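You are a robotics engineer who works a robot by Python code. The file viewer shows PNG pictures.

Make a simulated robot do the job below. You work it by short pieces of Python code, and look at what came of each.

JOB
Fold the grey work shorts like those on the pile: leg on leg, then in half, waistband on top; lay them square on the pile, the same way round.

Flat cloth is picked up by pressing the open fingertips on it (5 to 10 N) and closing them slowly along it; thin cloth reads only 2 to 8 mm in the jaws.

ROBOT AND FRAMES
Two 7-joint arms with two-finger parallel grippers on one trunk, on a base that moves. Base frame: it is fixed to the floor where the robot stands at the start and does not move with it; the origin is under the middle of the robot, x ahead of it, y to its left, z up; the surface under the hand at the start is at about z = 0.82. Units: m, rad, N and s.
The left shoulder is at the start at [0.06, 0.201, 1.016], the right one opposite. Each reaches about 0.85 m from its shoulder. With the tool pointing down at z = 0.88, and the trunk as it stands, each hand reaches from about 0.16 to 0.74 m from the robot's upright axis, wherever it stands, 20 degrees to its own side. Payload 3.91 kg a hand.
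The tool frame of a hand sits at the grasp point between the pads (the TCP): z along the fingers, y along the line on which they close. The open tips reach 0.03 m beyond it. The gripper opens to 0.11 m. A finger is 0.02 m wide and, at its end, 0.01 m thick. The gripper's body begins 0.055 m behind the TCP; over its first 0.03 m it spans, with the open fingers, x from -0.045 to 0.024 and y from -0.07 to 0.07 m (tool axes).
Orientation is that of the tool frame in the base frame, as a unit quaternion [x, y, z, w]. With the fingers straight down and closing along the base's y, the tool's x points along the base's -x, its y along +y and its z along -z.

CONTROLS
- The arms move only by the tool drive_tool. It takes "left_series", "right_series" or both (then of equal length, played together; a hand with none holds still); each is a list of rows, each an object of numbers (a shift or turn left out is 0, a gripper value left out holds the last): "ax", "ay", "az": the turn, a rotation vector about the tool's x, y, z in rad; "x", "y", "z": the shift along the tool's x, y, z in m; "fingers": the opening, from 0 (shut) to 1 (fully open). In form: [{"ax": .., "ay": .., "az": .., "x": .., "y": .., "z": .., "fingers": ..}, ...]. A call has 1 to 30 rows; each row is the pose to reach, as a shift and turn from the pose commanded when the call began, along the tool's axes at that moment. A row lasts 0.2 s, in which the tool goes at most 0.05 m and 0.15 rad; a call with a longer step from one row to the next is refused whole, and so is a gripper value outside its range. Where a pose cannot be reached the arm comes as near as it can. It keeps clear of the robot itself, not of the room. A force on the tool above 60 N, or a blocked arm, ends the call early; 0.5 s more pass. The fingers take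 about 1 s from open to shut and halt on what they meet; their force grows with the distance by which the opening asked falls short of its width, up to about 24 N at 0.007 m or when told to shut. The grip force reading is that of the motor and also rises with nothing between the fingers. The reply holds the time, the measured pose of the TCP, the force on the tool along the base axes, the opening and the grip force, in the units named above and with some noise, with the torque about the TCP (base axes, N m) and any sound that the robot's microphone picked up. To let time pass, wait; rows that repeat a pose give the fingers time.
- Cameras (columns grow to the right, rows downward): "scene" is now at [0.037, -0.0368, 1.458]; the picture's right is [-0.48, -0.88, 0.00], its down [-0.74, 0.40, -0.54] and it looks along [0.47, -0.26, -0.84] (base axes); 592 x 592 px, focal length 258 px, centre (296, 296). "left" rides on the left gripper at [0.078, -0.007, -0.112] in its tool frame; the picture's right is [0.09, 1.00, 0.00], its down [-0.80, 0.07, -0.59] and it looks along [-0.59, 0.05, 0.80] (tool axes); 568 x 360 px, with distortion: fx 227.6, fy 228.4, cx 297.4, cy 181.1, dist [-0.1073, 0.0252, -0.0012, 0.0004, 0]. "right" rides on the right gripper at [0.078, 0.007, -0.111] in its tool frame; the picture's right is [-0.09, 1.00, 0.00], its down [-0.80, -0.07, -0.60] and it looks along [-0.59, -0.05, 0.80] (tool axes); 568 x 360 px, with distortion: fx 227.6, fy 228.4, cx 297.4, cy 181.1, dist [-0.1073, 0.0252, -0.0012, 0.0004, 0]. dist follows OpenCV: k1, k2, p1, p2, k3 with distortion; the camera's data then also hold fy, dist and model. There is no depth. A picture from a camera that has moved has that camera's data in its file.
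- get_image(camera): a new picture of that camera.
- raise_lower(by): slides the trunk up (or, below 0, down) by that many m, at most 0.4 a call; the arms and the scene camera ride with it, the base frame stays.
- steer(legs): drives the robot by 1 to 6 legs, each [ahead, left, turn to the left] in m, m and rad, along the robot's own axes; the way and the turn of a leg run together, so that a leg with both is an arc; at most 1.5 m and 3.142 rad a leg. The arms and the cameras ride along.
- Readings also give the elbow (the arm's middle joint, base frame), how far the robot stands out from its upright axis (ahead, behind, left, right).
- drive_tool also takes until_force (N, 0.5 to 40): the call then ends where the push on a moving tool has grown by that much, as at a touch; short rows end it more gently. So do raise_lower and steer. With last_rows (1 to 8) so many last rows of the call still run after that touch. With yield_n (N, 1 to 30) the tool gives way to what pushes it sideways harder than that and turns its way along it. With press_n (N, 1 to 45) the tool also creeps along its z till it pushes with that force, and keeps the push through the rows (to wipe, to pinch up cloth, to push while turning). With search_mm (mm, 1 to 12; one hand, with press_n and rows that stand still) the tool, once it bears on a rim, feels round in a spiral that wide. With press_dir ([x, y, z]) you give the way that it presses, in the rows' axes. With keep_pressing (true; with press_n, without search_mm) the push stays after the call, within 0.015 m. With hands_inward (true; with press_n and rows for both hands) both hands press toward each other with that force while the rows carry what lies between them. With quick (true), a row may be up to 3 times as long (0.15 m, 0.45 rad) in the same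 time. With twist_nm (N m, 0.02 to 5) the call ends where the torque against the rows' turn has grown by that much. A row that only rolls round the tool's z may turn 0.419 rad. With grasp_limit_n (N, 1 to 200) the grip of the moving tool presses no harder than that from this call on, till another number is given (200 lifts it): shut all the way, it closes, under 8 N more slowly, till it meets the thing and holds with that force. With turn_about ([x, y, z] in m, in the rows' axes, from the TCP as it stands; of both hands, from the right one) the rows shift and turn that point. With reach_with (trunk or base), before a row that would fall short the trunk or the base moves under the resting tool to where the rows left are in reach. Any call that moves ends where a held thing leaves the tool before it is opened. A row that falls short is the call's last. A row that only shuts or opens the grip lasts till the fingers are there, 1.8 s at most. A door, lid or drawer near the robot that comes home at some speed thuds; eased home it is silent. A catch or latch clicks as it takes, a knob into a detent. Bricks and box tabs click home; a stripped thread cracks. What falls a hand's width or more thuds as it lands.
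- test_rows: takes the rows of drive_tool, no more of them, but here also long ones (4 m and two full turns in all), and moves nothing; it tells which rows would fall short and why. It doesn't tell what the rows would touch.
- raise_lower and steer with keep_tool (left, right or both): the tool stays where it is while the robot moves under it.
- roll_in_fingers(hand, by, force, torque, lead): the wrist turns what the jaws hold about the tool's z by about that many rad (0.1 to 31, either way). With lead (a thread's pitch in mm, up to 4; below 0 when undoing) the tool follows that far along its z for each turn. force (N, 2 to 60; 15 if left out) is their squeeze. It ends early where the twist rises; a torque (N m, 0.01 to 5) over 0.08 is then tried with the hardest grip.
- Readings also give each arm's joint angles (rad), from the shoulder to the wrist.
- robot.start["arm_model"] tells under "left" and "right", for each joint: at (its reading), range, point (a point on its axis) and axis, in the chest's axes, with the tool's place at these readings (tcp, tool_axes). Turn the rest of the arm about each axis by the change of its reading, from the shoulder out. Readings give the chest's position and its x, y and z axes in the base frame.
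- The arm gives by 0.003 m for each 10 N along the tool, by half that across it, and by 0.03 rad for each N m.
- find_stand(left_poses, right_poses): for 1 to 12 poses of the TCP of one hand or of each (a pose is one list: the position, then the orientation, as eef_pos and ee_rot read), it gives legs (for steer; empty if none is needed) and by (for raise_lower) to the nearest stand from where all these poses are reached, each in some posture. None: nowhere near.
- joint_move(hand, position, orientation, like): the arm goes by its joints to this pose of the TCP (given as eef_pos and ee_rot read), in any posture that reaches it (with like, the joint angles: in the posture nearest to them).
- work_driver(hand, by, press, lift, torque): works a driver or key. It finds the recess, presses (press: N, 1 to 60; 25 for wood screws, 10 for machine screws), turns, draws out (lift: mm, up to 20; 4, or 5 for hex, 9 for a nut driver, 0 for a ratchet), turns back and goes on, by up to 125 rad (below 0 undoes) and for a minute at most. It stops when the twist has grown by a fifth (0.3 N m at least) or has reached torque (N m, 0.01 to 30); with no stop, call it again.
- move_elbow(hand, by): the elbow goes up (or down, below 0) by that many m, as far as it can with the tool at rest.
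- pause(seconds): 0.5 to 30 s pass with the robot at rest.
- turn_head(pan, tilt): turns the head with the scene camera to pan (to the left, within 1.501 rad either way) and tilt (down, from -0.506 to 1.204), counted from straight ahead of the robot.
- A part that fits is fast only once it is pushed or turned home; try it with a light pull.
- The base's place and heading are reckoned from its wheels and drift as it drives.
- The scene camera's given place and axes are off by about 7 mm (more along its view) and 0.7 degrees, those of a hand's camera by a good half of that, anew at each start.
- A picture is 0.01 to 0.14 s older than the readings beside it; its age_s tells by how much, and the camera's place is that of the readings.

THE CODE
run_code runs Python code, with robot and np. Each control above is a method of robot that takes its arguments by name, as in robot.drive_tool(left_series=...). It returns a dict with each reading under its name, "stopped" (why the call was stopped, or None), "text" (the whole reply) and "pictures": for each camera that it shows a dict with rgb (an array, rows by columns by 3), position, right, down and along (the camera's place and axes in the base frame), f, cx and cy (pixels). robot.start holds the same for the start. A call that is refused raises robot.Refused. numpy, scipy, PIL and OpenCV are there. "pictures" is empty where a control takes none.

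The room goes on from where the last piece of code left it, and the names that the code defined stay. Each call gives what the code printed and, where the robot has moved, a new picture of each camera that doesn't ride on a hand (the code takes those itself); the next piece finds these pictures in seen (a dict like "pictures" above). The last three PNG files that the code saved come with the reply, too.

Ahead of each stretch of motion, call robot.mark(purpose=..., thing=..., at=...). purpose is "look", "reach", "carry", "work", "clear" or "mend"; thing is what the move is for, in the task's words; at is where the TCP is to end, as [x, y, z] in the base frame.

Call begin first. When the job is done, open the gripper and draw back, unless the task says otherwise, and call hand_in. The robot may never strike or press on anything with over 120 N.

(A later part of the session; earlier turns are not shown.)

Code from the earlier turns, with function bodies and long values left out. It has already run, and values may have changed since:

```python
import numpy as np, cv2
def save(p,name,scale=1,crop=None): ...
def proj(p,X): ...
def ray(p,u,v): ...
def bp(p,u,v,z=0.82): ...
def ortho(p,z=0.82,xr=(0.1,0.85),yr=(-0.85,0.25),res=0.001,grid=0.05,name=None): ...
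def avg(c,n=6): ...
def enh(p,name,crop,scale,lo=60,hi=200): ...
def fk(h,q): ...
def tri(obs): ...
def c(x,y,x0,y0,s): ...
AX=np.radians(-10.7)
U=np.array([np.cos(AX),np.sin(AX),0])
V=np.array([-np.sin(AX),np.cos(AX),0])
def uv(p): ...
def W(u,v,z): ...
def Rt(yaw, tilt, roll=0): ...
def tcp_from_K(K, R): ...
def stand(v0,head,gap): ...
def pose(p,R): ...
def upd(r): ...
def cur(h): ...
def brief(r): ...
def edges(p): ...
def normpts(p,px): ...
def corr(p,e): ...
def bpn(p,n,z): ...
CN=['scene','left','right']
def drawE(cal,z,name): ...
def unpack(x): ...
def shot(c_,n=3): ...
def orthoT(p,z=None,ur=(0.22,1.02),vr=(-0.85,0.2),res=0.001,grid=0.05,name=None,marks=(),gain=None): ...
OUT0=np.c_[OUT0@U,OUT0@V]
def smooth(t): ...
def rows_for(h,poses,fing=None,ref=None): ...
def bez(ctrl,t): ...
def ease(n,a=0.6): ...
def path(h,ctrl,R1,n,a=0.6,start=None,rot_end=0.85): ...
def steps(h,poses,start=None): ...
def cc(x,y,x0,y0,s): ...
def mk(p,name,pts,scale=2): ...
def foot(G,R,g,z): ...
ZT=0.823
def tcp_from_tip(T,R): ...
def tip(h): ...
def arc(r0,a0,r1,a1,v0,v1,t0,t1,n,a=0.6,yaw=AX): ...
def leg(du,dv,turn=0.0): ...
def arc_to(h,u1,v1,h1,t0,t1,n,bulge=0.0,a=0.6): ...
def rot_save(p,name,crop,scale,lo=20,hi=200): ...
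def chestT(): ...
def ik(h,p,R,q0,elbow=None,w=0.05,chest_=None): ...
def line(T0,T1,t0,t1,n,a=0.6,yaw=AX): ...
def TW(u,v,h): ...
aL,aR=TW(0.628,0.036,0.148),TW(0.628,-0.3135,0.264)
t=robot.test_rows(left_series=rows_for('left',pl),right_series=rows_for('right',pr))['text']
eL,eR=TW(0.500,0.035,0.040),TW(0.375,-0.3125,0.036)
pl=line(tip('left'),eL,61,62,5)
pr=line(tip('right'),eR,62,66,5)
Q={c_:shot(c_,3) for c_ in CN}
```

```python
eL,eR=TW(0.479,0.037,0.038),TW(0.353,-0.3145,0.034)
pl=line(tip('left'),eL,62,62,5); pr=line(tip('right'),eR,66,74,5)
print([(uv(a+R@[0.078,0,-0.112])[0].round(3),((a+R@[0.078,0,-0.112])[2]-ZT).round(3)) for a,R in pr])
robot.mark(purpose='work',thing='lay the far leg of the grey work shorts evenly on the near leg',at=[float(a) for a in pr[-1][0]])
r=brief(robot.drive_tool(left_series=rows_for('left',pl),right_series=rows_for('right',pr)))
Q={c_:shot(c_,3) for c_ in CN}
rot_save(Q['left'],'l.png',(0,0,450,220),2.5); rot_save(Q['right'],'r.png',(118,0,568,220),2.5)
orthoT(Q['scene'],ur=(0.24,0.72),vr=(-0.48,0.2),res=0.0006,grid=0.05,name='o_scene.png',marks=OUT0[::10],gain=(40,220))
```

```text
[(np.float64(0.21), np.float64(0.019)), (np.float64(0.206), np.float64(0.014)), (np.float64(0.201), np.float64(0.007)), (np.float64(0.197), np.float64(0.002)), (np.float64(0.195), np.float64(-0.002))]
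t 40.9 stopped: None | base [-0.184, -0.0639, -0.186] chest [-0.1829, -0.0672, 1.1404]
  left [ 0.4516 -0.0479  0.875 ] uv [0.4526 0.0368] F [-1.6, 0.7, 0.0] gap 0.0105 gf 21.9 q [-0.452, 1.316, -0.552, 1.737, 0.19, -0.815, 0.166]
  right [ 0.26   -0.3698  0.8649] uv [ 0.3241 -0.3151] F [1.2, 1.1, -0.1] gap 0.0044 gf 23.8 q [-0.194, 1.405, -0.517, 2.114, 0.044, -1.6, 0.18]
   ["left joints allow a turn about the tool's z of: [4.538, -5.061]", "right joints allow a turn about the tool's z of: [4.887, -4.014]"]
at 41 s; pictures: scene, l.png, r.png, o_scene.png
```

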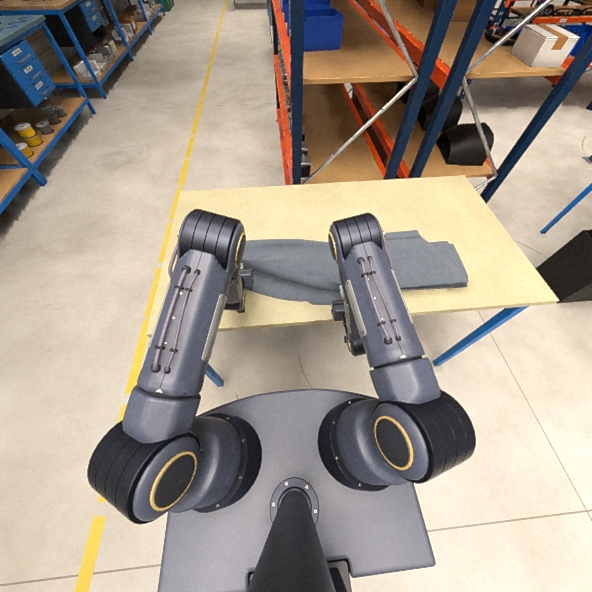

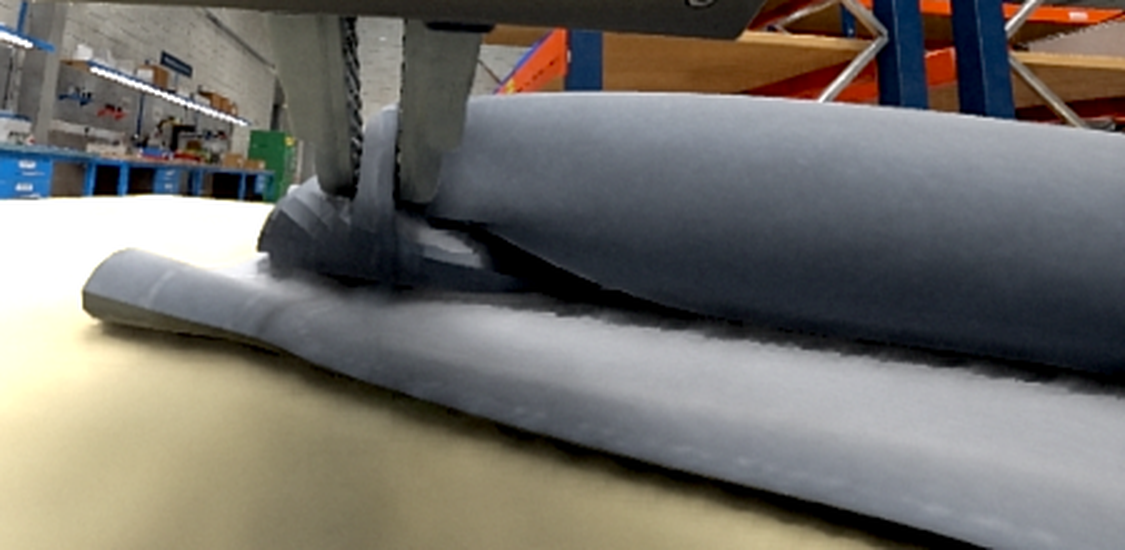

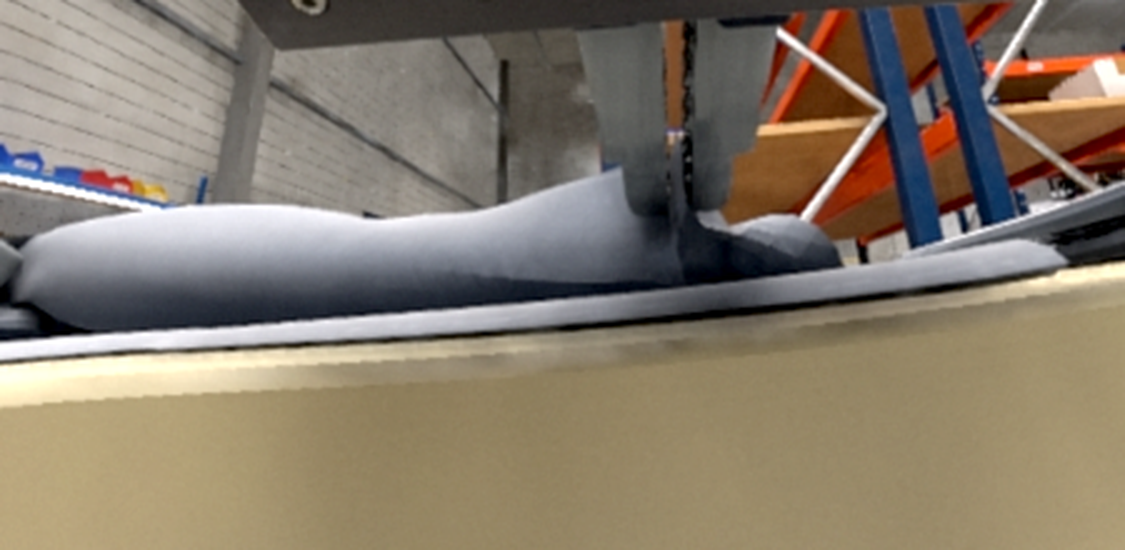

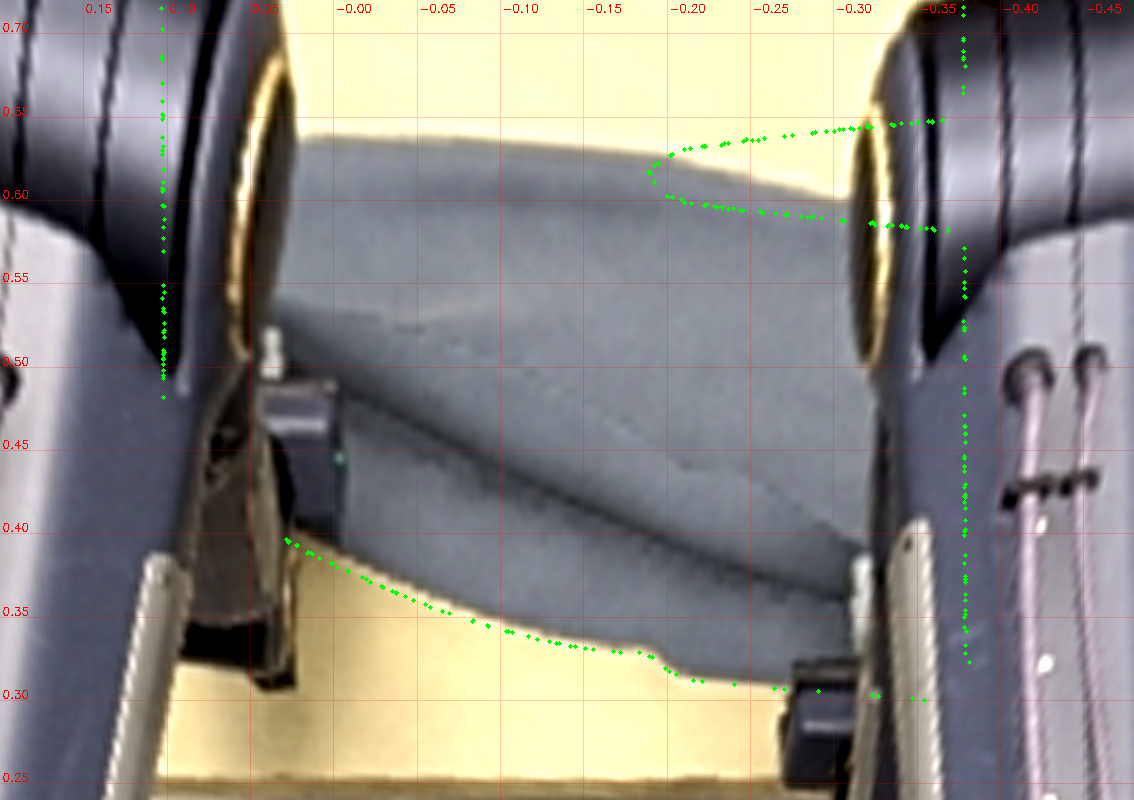

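```python
def tipspline(h,ctrl,tilts,n,a=0.5,T0=None,yaws=None):
    T0=tip(h) if T0 is None else T0
    ts=np.linspace(0,1,200); pts=np.array([bez([T0]+list(ctrl),t) for t in ts]); s=np.r_[0,np.cumsum(np.linalg.norm(np.diff(pts,axis=0),axis=1))]; out=[]
    for e in ease(n,a):
        T=np.array([np.interp(e*s[-1],s,pts[:,k]) for k in range(3)]); R=Rt(AX+(np.radians(bez(yaws,e)) if yaws else 0),np.radians(bez(tilts,e)))
        out.append((tcp_from_tip(T,R),R))
    return out
TL,TR=tip('left'),tip('right'); RL,RR=Rt(AX,np.radians(62)),Rt(AX,np.radians(74))
oL=[(tcp_from_tip(TL+0.018*V*a,RL),RL) for a in (0.25,0.6,1)]; oR=[(tcp_from_tip(TR-0.018*V*a,RR),RR) for a in (0.25,0.6,1)]
pl=oL+tipspline('left',[TW(0.41,0.06,0.06),TW(0.38,0.08,0.10),TW(0.42,0.11,0.17)],[62,62,45,25],11,T0=TL+0.018*V)
pr=oR+tipspline('right',[TW(0.28,-0.335,0.05),TW(0.27,-0.36,0.10),TW(0.34,-0.40,0.18)],[74,74,50,25],11,T0=TR-0.018*V)
f=[0.2,0.33,0.46]+[0.5]*11
print(steps('left',pl),steps('right',pr))
print([(uv(a+R@[0.078,0,-0.112])[0].round(3),((a+R@[0.078,0,-0.112])[2]-ZT).round(3)) for a,R in pr])
t=robot.test_rows(left_series=rows_for('left',pl),right_series=rows_for('right',pr))['text']; print(t)
if t.startswith('every'):
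    robot.mark(purpose='clear',thing='grey work shorts, folded leg on leg',at=[float(a) for a in pr[-1][0]])
    r=brief(robot.drive_tool(left_series=rows_for('left',pl,f),right_series=rows_for('right',pr,f)))
    Q={c_:shot(c_,3) for c_ in CN}
    rot_save(Q['left'],'l.png',(0,0,568,260),2); rot_save(Q['right'],'r.png',(0,0,568,260),2)
    orthoT(Q['scene'],ur=(0.24,0.72),vr=(-0.48,0.2),res=0.0006,grid=0.05,name='o_scene.png',marks=OUT0[::10],gain=(40,220))
```

```text
(0.022, 0.094) (0.026, 0.124)
[(np.float64(0.195), np.float64(-0.002)), (np.float64(0.195), np.float64(-0.002)), (np.float64(0.195), np.float64(-0.002)), (np.float64(0.183), np.float64(0.001)), (np.float64(0.168), np.float64(0.01)), (np.float64(0.151), np.float64(0.026)), (np.float64(0.136), np.float64(0.052)), (np.float64(0.131), np.float64(0.086)), (np.float64(0.134), np.float64(0.124)), (np.float64(0.145), np.float64(0.163)), (np.float64(0.161), np.float64(0.2)), (np.float64(0.178), np.float64(0.232)), (np.float64(0.195), np.float64(0.257)), (np.float64(0.209), np.float64(0.276))]
every row is in reach
t 44.6 stopped: None | base [-0.184, -0.0639, -0.186] chest [-0.1836, -0.0671, 1.1408]
  left [0.4213 0.0333 1.0193] uv [0.4078 0.1109] F [-0.9, 0.5, -0.2] gap 0.0547 gf 0.1 q [-0.342, 0.668, -0.438, 1.679, -0.168, 0.407, 0.106]
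  right [ 0.2469 -0.4544  1.0304] uv [ 0.327  -0.4007] F [-0.2, 0.3, 0.2] gap 0.0547 gf 0.0 q [0.344, 0.375, 0.182, 1.936, -0.759, 0.428, 0.367]
   ["left joints allow a turn about the tool's z of: [3.84, -3.84]", "right joints allow a turn about the tool's z of: [4.189, -3.665]"]
at 45 s; pictures: scene, l.png, r.png, o_scene.png
```

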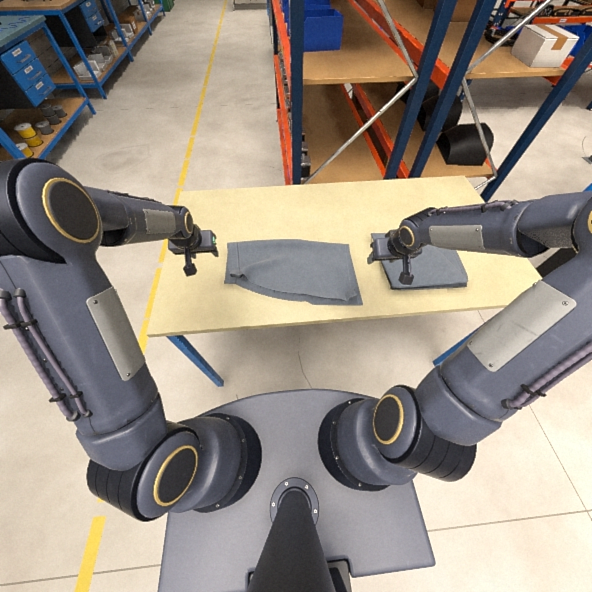

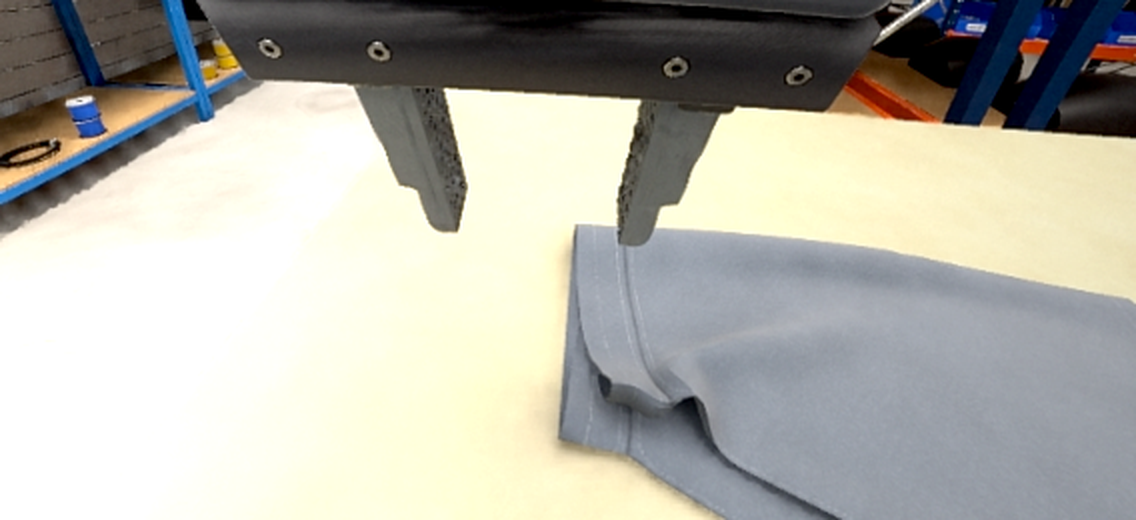

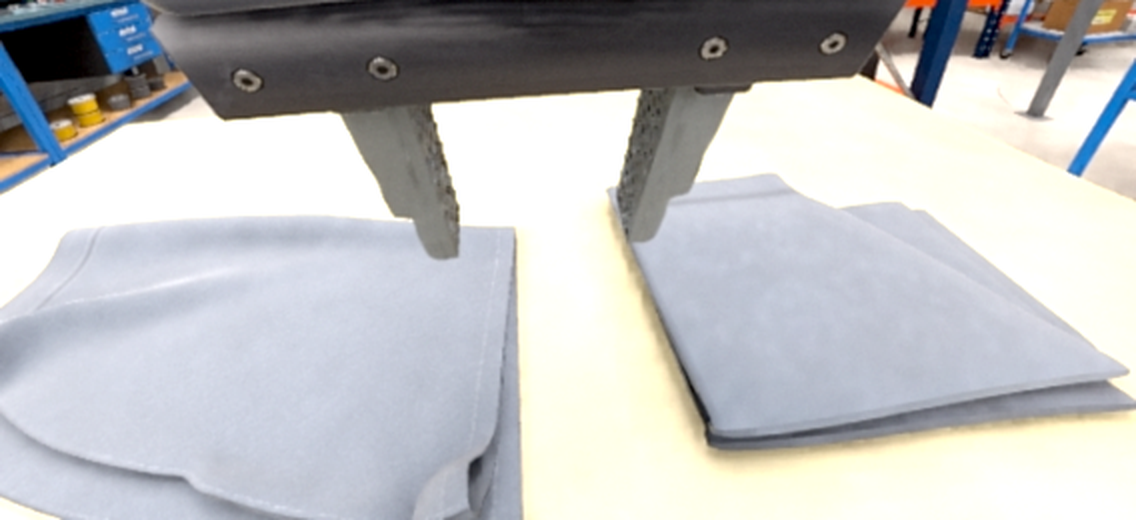

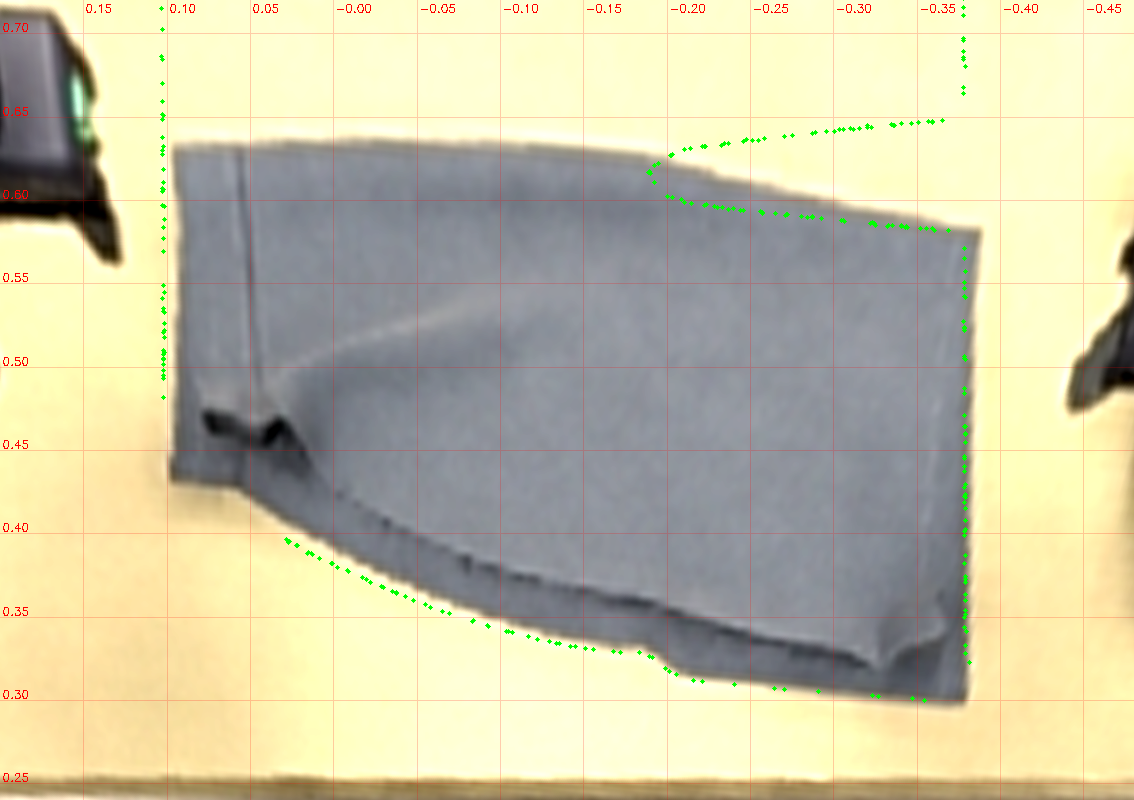

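```python
Q={c_:shot(c_,5) for c_ in CN}; Q4=dict(Q)
rot_save(Q['left'],'l.png',(130,0,310,160),6,40,190)
orthoT(Q['right'],ur=(0.28,0.70),vr=(-0.85,0.12),res=0.0008,grid=0.05,name='o_right.png',gain=(60,230))
orthoT(Q['left'],ur=(0.36,0.70),vr=(-0.42,0.15),res=0.0005,grid=0.05,name='o_left.png',gain=(40,220))
print([ (uv(Q[c_]['position']).round(3),Q[c_]['position'][2].round(3)) for c_ in CN])
```

```text
[(array([-0.13 , -0.106]), np.float64(1.581)), (array([0.286, 0.105]), np.float64(1.09)), (array([ 0.214, -0.395]), np.float64(1.098))]
at 45 s; pictures: l.png, o_right.png, o_left.png
```

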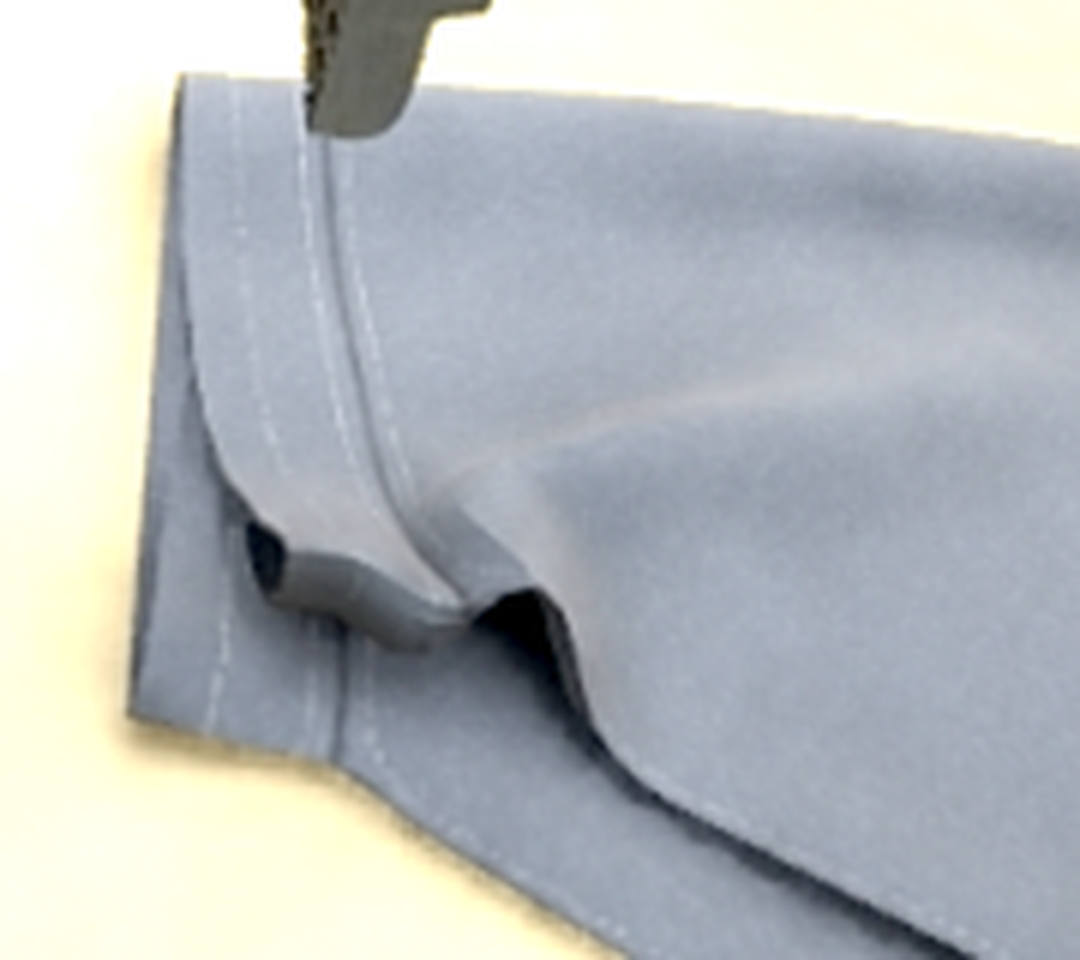

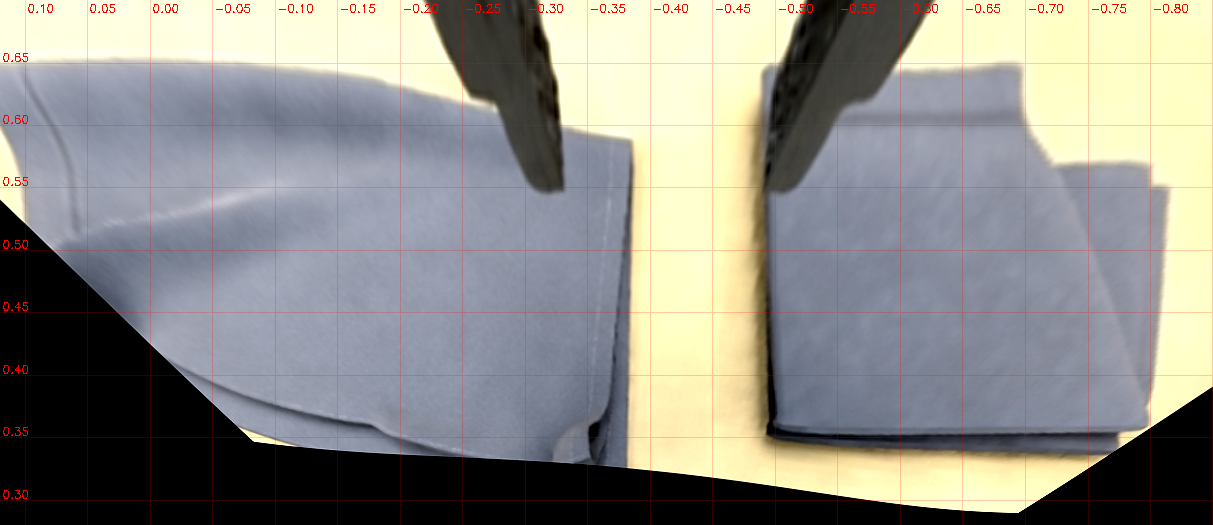

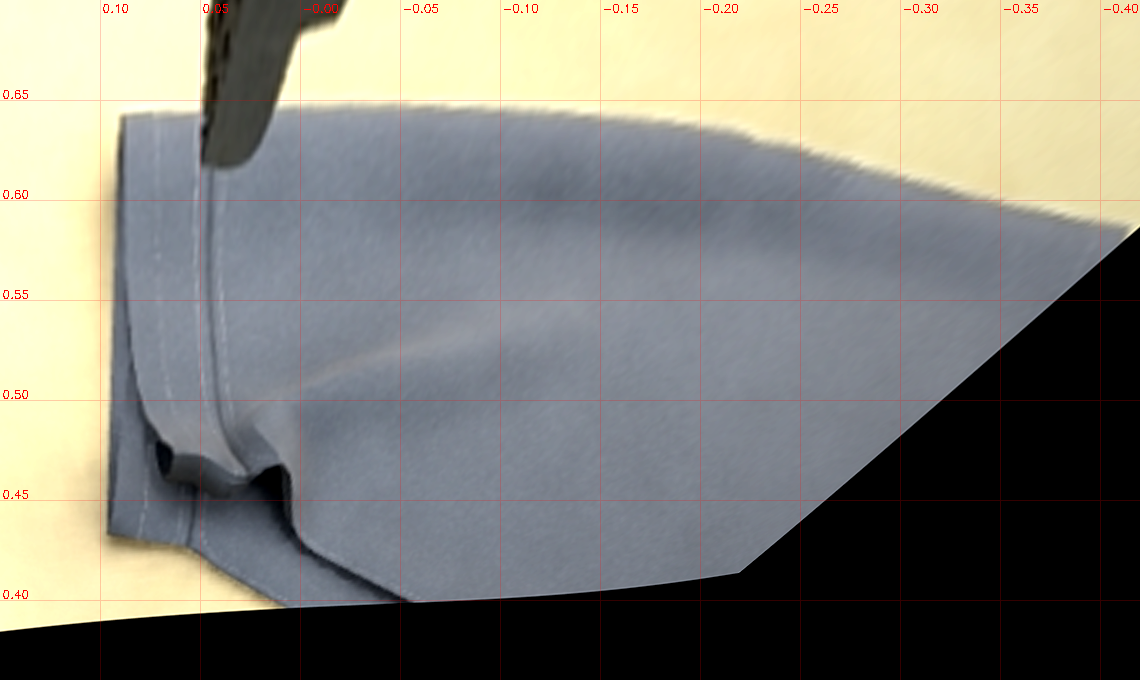

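```python
pl=tipspline('left',[TW(0.47,0.06,0.14),TW(0.495,0.035,0.075)],[25,5,0],7)
pr=tipspline('right',[TW(0.37,-0.35,0.14),TW(0.385,-0.330,0.07)],[25,5,0],7)
print(steps('left',pl),steps('right',pr))
t=robot.test_rows(left_series=rows_for('left',pl),right_series=rows_for('right',pr))['text']; print(t)
if t.startswith('every'):
    robot.mark(purpose='mend',thing='smooth the creased corners of the grey work shorts',at=[float(a) for a in pr[-1][0]])
    r=brief(robot.drive_tool(left_series=rows_for('left',pl),right_series=rows_for('right',pr,[0.45,0.4,0.35,0.35,0.35,0.35,0.35])))
    Q={c_:shot(c_,4) for c_ in CN}; Q5=dict(Q)
    rot_save(Q['left'],'l.png',(170,0,420,200),4.5,40,190); rot_save(Q['right'],'r.png',(170,0,420,200),4.5,40,190)
```

```text
(0.027, 0.089) (0.026, 0.089)
every row is in reach
t 46.5 stopped: None | base [-0.184, -0.0639, -0.186] chest [-0.1824, -0.0675, 1.1407]
  left [ 0.4925 -0.0575  0.9282] uv [0.4946 0.0349] F [-0.1, -0.1, -0.2] gap 0.0547 gf 0.1 q [-0.213, 1.278, -0.318, 0.747, -0.051, 1.169, 0.133]
  right [ 0.3174 -0.3958  0.9219] uv [ 0.3854 -0.33  ] F [0.0, 0.0, -0.1] gap 0.0388 gf 0.1 q [0.192, 0.906, 0.202, 1.424, -0.667, 0.909, 0.379]
   ["left joints allow a turn about the tool's z of: [3.316, -3.142]", "right joints allow a turn about the tool's z of: [3.665, -3.665]"]
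at 47 s; pictures: scene, l.png, r.png
```

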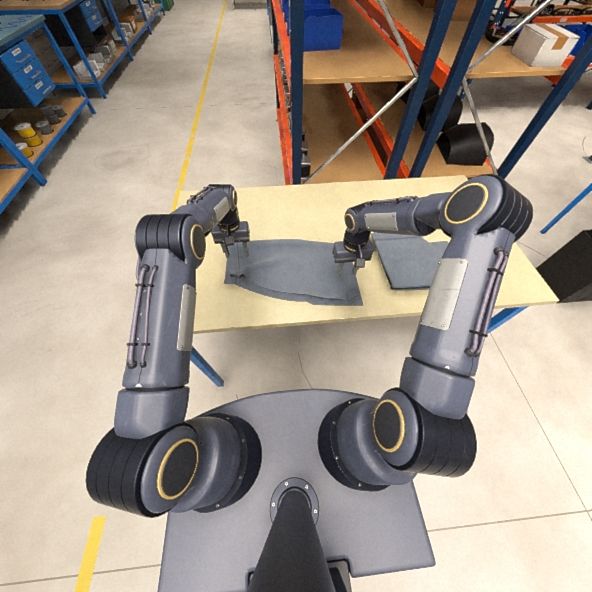

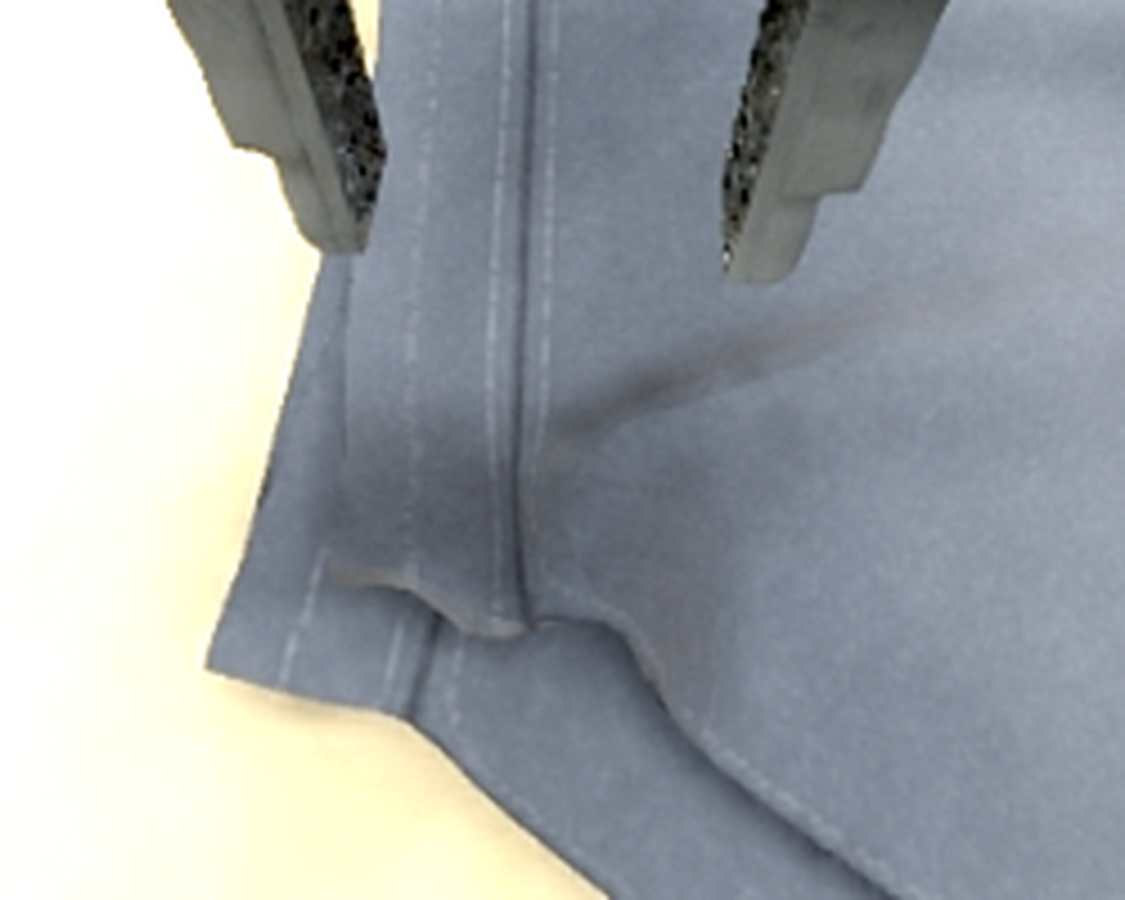

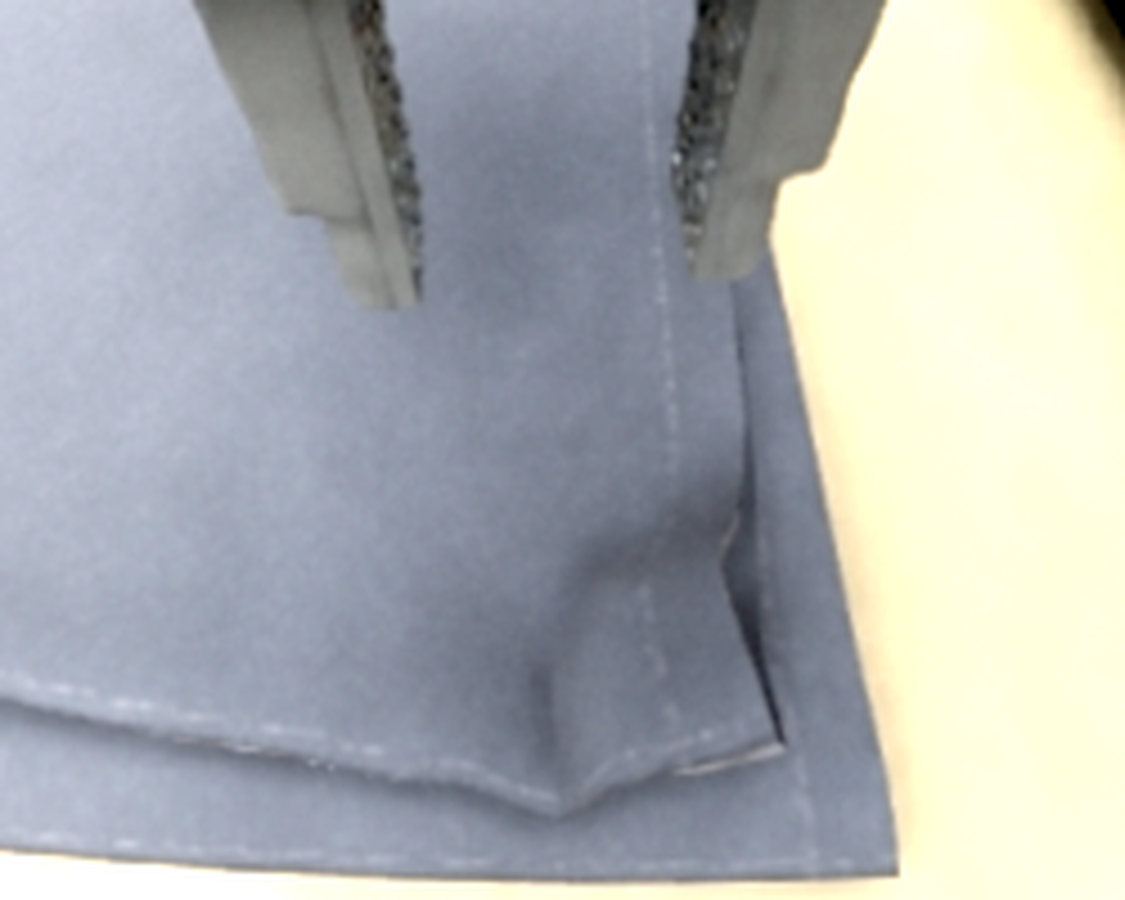

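```python
def rp(X,Y,crop,s): return (crop[2]-X/s-0.5,crop[3]-Y/s-0.5)
c5=(170,0,420,200); c4=(130,0,310,160)
for n_,a,b in [('tip',(328,572),(248,522)),('seam',(528,628),(465,607)),('ridge',(612,622),(535,588)),('low corner',(206,668),(128,716)),('low seam',(410,720),(335,763)),('flat edge',(760,790),(700,822))]:
    X,e=tri([(Q5['left'],*rp(*a,c5,4.5)),(Q4['left'],*rp(*b,c4,6))]); print(n_,uv(X).round(3),round(X[2]-0.82,3),e)
for n_,a,h_ in [('top corner',(782,748),0.02),('valley',(560,812),0.008),('low corner',(898,877),0.008),('edge',(300,755),0.008),('low edge',(300,868),0.003),('hump',(725,565),0.02)]:
    print(n_,uv(bp(Q5['right'],*rp(*a,c5,4.5),0.82+h_)).round(3))
orthoT(Q5['right'],z=0.826,ur=(0.28,0.60),vr=(-0.45,-0.05),res=0.0005,grid=0.02,name='o_right.png',gain=(40,200))
orthoT(Q5['left'],z=0.826,ur=(0.38,0.68),vr=(-0.25,0.15),res=0.0005,grid=0.02,name='o_left.png',gain=(40,200))
```

```text
tip [0.446 0.073] 0.044 [array([5. , 4.6]), array([-3.6, -3. ])]
seam [0.439 0.036] 0.037 [array([0.6, 0.5]), array([-0.5, -0.3])]
ridge [0.441 0.023] 0.041 [array([1.4, 1. ]), array([-1. , -0.6])]
low corner [0.429 0.096] 0.009 [array([0.2, 0.2]), array([-0.1, -0.1])]
low seam [0.425 0.057] 0.006 [array([0.2, 0.1]), array([-0.1, -0.1])]
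flat edge [ 0.419 -0.009] 0.007 [array([-1.5, -1.1]), array([1.3, 0.6])]
top corner [ 0.318 -0.361]
valley [ 0.313 -0.324]
low corner [ 0.297 -0.379]
edge [ 0.325 -0.28 ]
low edge [ 0.308 -0.28 ]
hump [ 0.347 -0.357]
at 47 s; pictures: o_right.png, o_left.png
```

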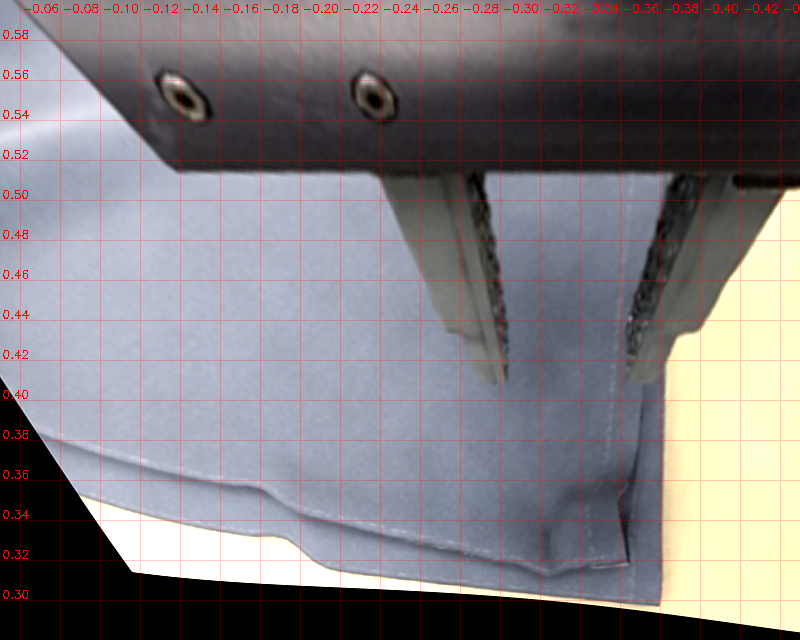

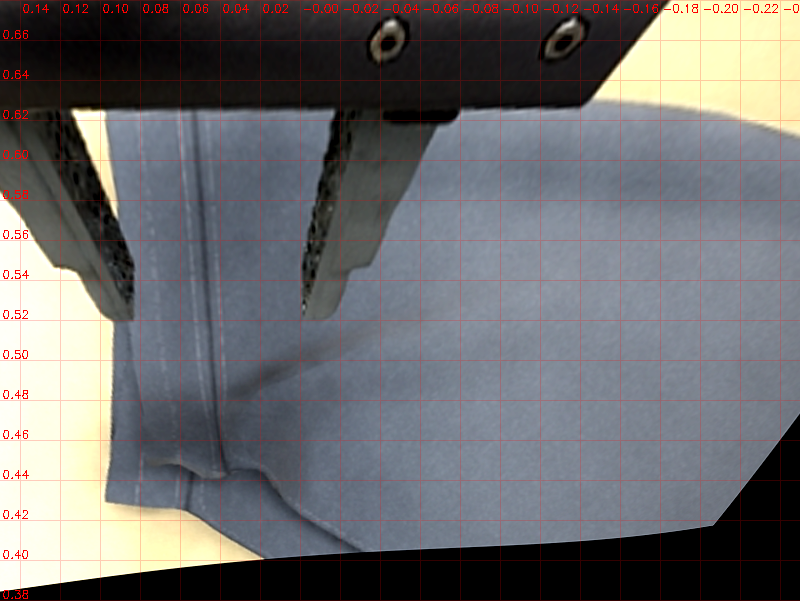

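```python
pl=tipspline('left',[TW(0.478,0.033,0.055),TW(0.462,0.033,0.035),TW(0.450,0.033,0.006)],[0,0],6)
pr=tipspline('right',[TW(0.35,-0.3265,0.055),TW(0.340,-0.3255,0.035),TW(0.337,-0.3255,0.006)],[0,0],6)
robot.mark(purpose='mend',thing='smooth the creased corners of the grey work shorts',at=[float(a) for a in pr[-1][0]-0.021*U])
r=brief(robot.drive_tool(left_series=rows_for('left',pl),right_series=rows_for('right',pr)))
a_=[0,0,0.15,0.35,0.58,0.8,1,1]
# tool x = -U, tool y = +V
r=brief(robot.drive_tool(left_series=[dict(x=0.012*a,y=0.010*a,fingers=(0.0547+0.020*a)/0.11) for a in a_],
                         right_series=[dict(x=0.021*a,y=-0.009*a,fingers=(0.0388+0.017*a)/0.11) for a in a_],press_n=3.5))
Q={c_:shot(c_,2) for c_ in CN}
rot_save(Q['left'],'l.png',(120,0,470,220),3,40,190); rot_save(Q['right'],'r.png',(120,0,470,220),3,40,190)
orthoT(Q['scene'],ur=(0.24,0.72),vr=(-0.48,0.2),res=0.0006,grid=0.05,name='o_scene.png',marks=OUT0[::10],gain=(40,220))
```

```text
t 48.2 stopped: None | base [-0.184, -0.064, -0.186] chest [-0.1826, -0.0675, 1.141]
  left [ 0.4483 -0.0513  0.8589] uv [0.45   0.0328] F [0.6, 0.1, 0.6] gap 0.0547 gf 0.1 q [-0.22, 1.272, -0.318, 1.025, -0.058, 0.899, 0.148]
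  right [ 0.2701 -0.383   0.8597] uv [ 0.3365 -0.3262] F [0.0, 0.0, 0.3] gap 0.0388 gf 0.1 q [0.209, 0.948, 0.138, 1.614, -0.773, 0.686, 0.499]
   ["left joints allow a turn about the tool's z of: [3.491, -3.316]", "right joints allow a turn about the tool's z of: [3.84, -3.665]"]
t 50.2 stopped: None | base [-0.184, -0.064, -0.186] chest [-0.1828, -0.0674, 1.1411]
  left [ 0.4391 -0.0393  0.8555] uv [0.4388 0.0429] F [0.8, -1.5, 3.5] gap 0.0741 gf 0.1 q [-0.213, 1.241, -0.318, 1.098, -0.061, 0.848, 0.134]
  right [ 0.2484 -0.3878  0.8553] uv [ 0.3161 -0.3349] F [1.7, 0.8, 2.2] gap 0.0561 gf 0.0 q [0.223, 0.918, 0.113, 1.693, -0.794, 0.627, 0.513]
   ["left joints allow a turn about the tool's z of: [3.491, -3.316]", "right joints allow a turn about the tool's z of: [3.84, -3.84]"]
at 50 s; pictures: scene, l.png, r.png, o_scene.png
```

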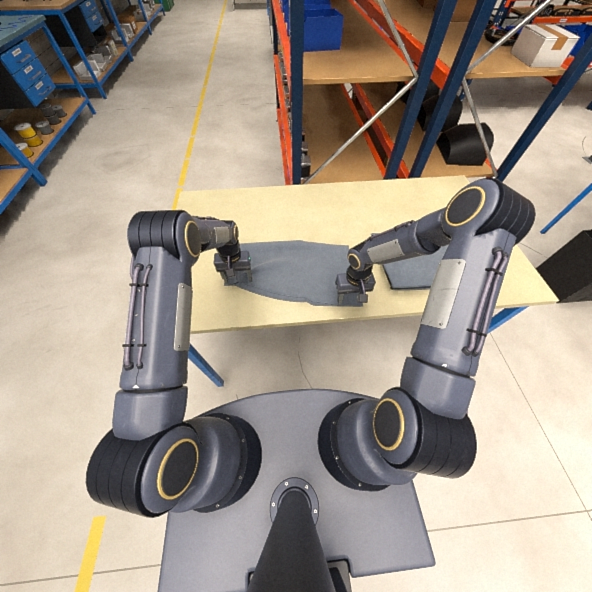

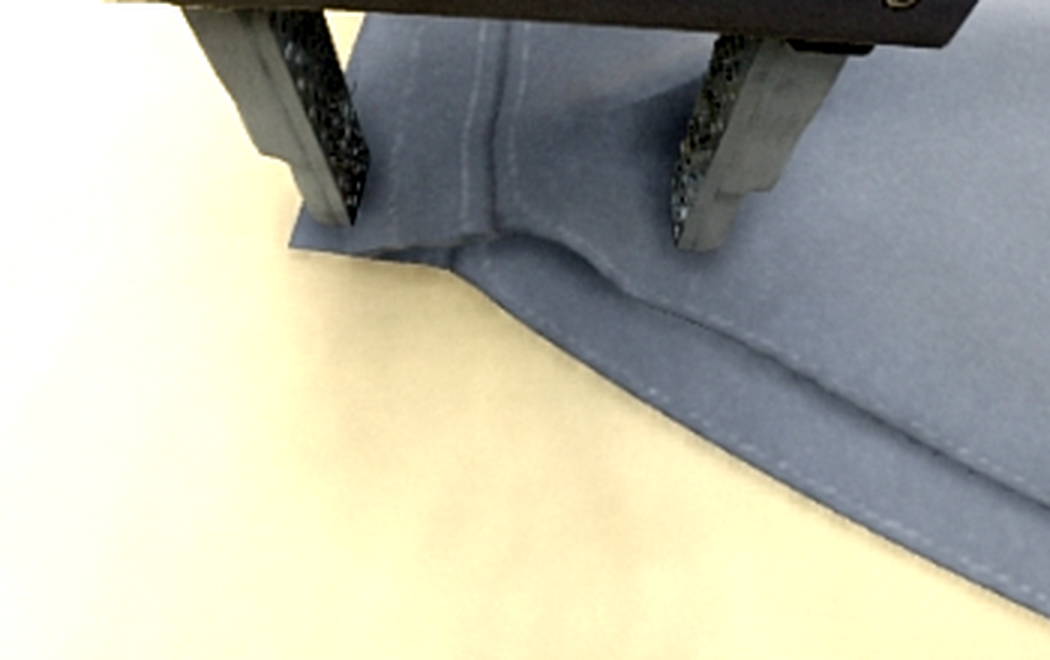

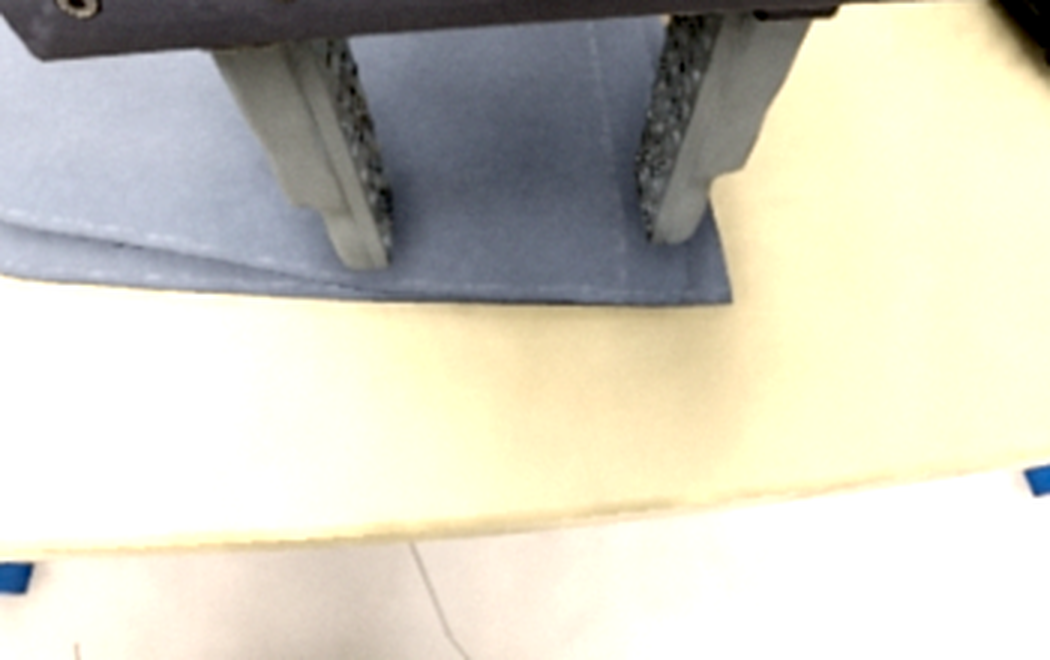

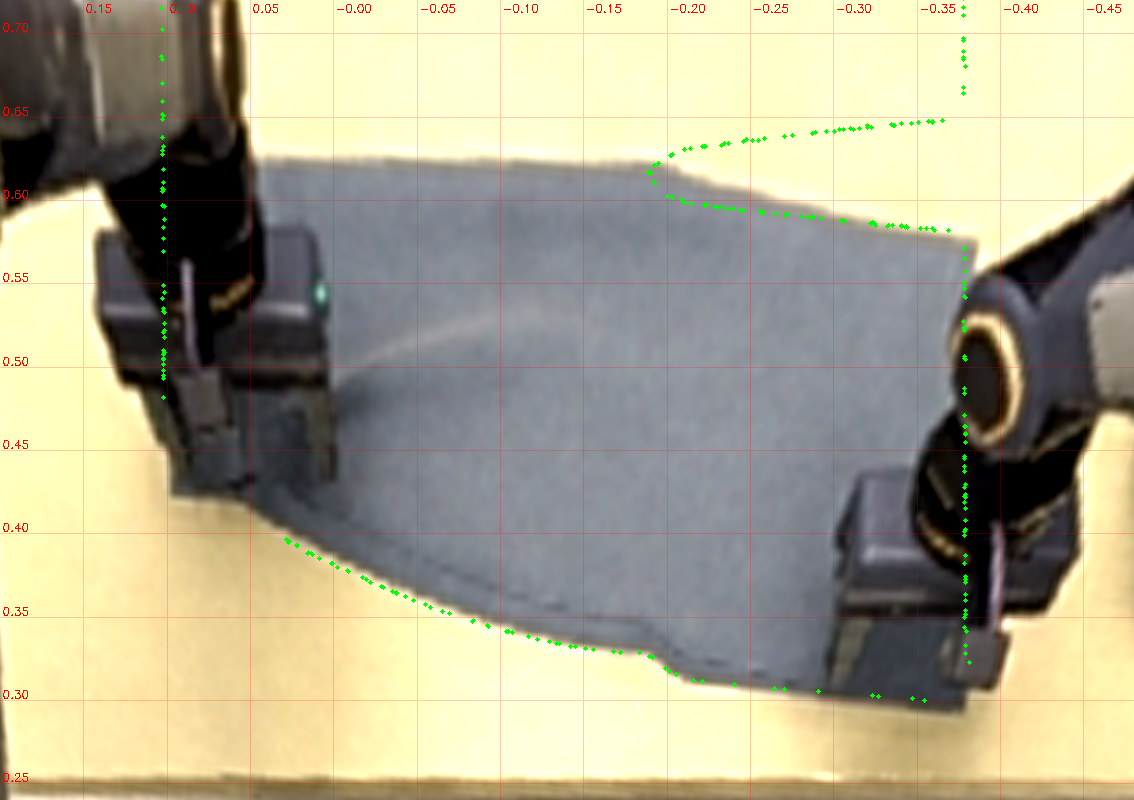

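```python
pl=tipspline('left',[TW(0.438,0.045,0.10),TW(0.40,0.14,0.20),TW(0.33,0.30,0.22)],[0,0],11)
pr=tipspline('right',[TW(0.316,-0.335,0.08),TW(0.30,-0.33,0.14),TW(0.28,-0.32,0.20)],[0,0],11)
print(steps('left',pl),steps('right',pr))
t=robot.test_rows(left_series=rows_for('left',pl),right_series=rows_for('right',pr))['text']; print(t)
if t.startswith('every'):
    robot.mark(purpose='clear',thing='grey work shorts, folded leg on leg',at=[float(a) for a in pr[-1][0]])
    r=brief(robot.drive_tool(left_series=rows_for('left',pl),right_series=rows_for('right',pr)))
    Q6={c_:shot(c_,3) for c_ in CN}
    robot.mark(purpose='reach',thing='waistband of the grey work shorts',at=[float(a) for a in pr[-1][0]+0.2*U])
    r=brief(robot.steer(legs=[leg(0.2,0)]))
    Q={c_:shot(c_,4) for c_ in CN}; Q7=dict(Q)
    orthoT(Q['scene'],ur=(0.24,0.72),vr=(-0.48,0.2),res=0.0006,grid=0.05,name='o_scene.png',marks=OUT0[::10],gain=(40,220))
    orthoT(Q['left'],ur=(0.24,0.72),vr=(-0.48,0.2),res=0.0006,grid=0.05,name='o_left.png',gain=(40,220))
    orthoT(Q6['right'],ur=(0.24,0.72),vr=(-0.48,0.2),res=0.0006,grid=0.05,name='o_right.png',gain=(40,220))
```

```text
(0.044, 0.006) (0.023, 0.009)
every row is in reach
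t 53.5 stopped: None | base [-0.184, -0.0639, -0.186] chest [-0.1834, -0.0665, 1.141]
  left [0.3804 0.2347 1.0722] uv [0.3302 0.3012] F [-0.1, 0.1, -0.5] gap 0.0745 gf 0.0 q [0.049, 0.538, -0.393, 1.379, -0.141, 1.136, -0.333]
  right [ 0.2168 -0.365   1.0519] uv [ 0.2808 -0.3184] F [0.0, 0.0, -0.2] gap 0.0561 gf 0.1 q [0.141, 0.449, 0.26, 1.791, -0.548, 1.031, 0.415]
   ["left joints allow a turn about the tool's z of: [2.967, -4.014]", "right joints allow a turn about the tool's z of: [3.84, -3.84]"]
t 55.5 stopped: None | base [0.0091, -0.106, -0.192] chest [0.0115, -0.1032, 1.141]
  left [0.5762 0.1963 1.0716] uv [0.5297 0.2999] F [-0.2, 0.2, -0.5] gap 0.0745 gf 0.0 q [0.049, 0.539, -0.393, 1.377, -0.141, 1.136, -0.332]
  right [ 0.4107 -0.4032  1.051 ] uv [ 0.4784 -0.3199] F [0.1, 0.0, -0.1] gap 0.0561 gf 0.1 q [0.143, 0.449, 0.26, 1.791, -0.55, 1.03, 0.414]
at 55 s; pictures: scene, o_scene.png, o_left.png, o_right.png
```

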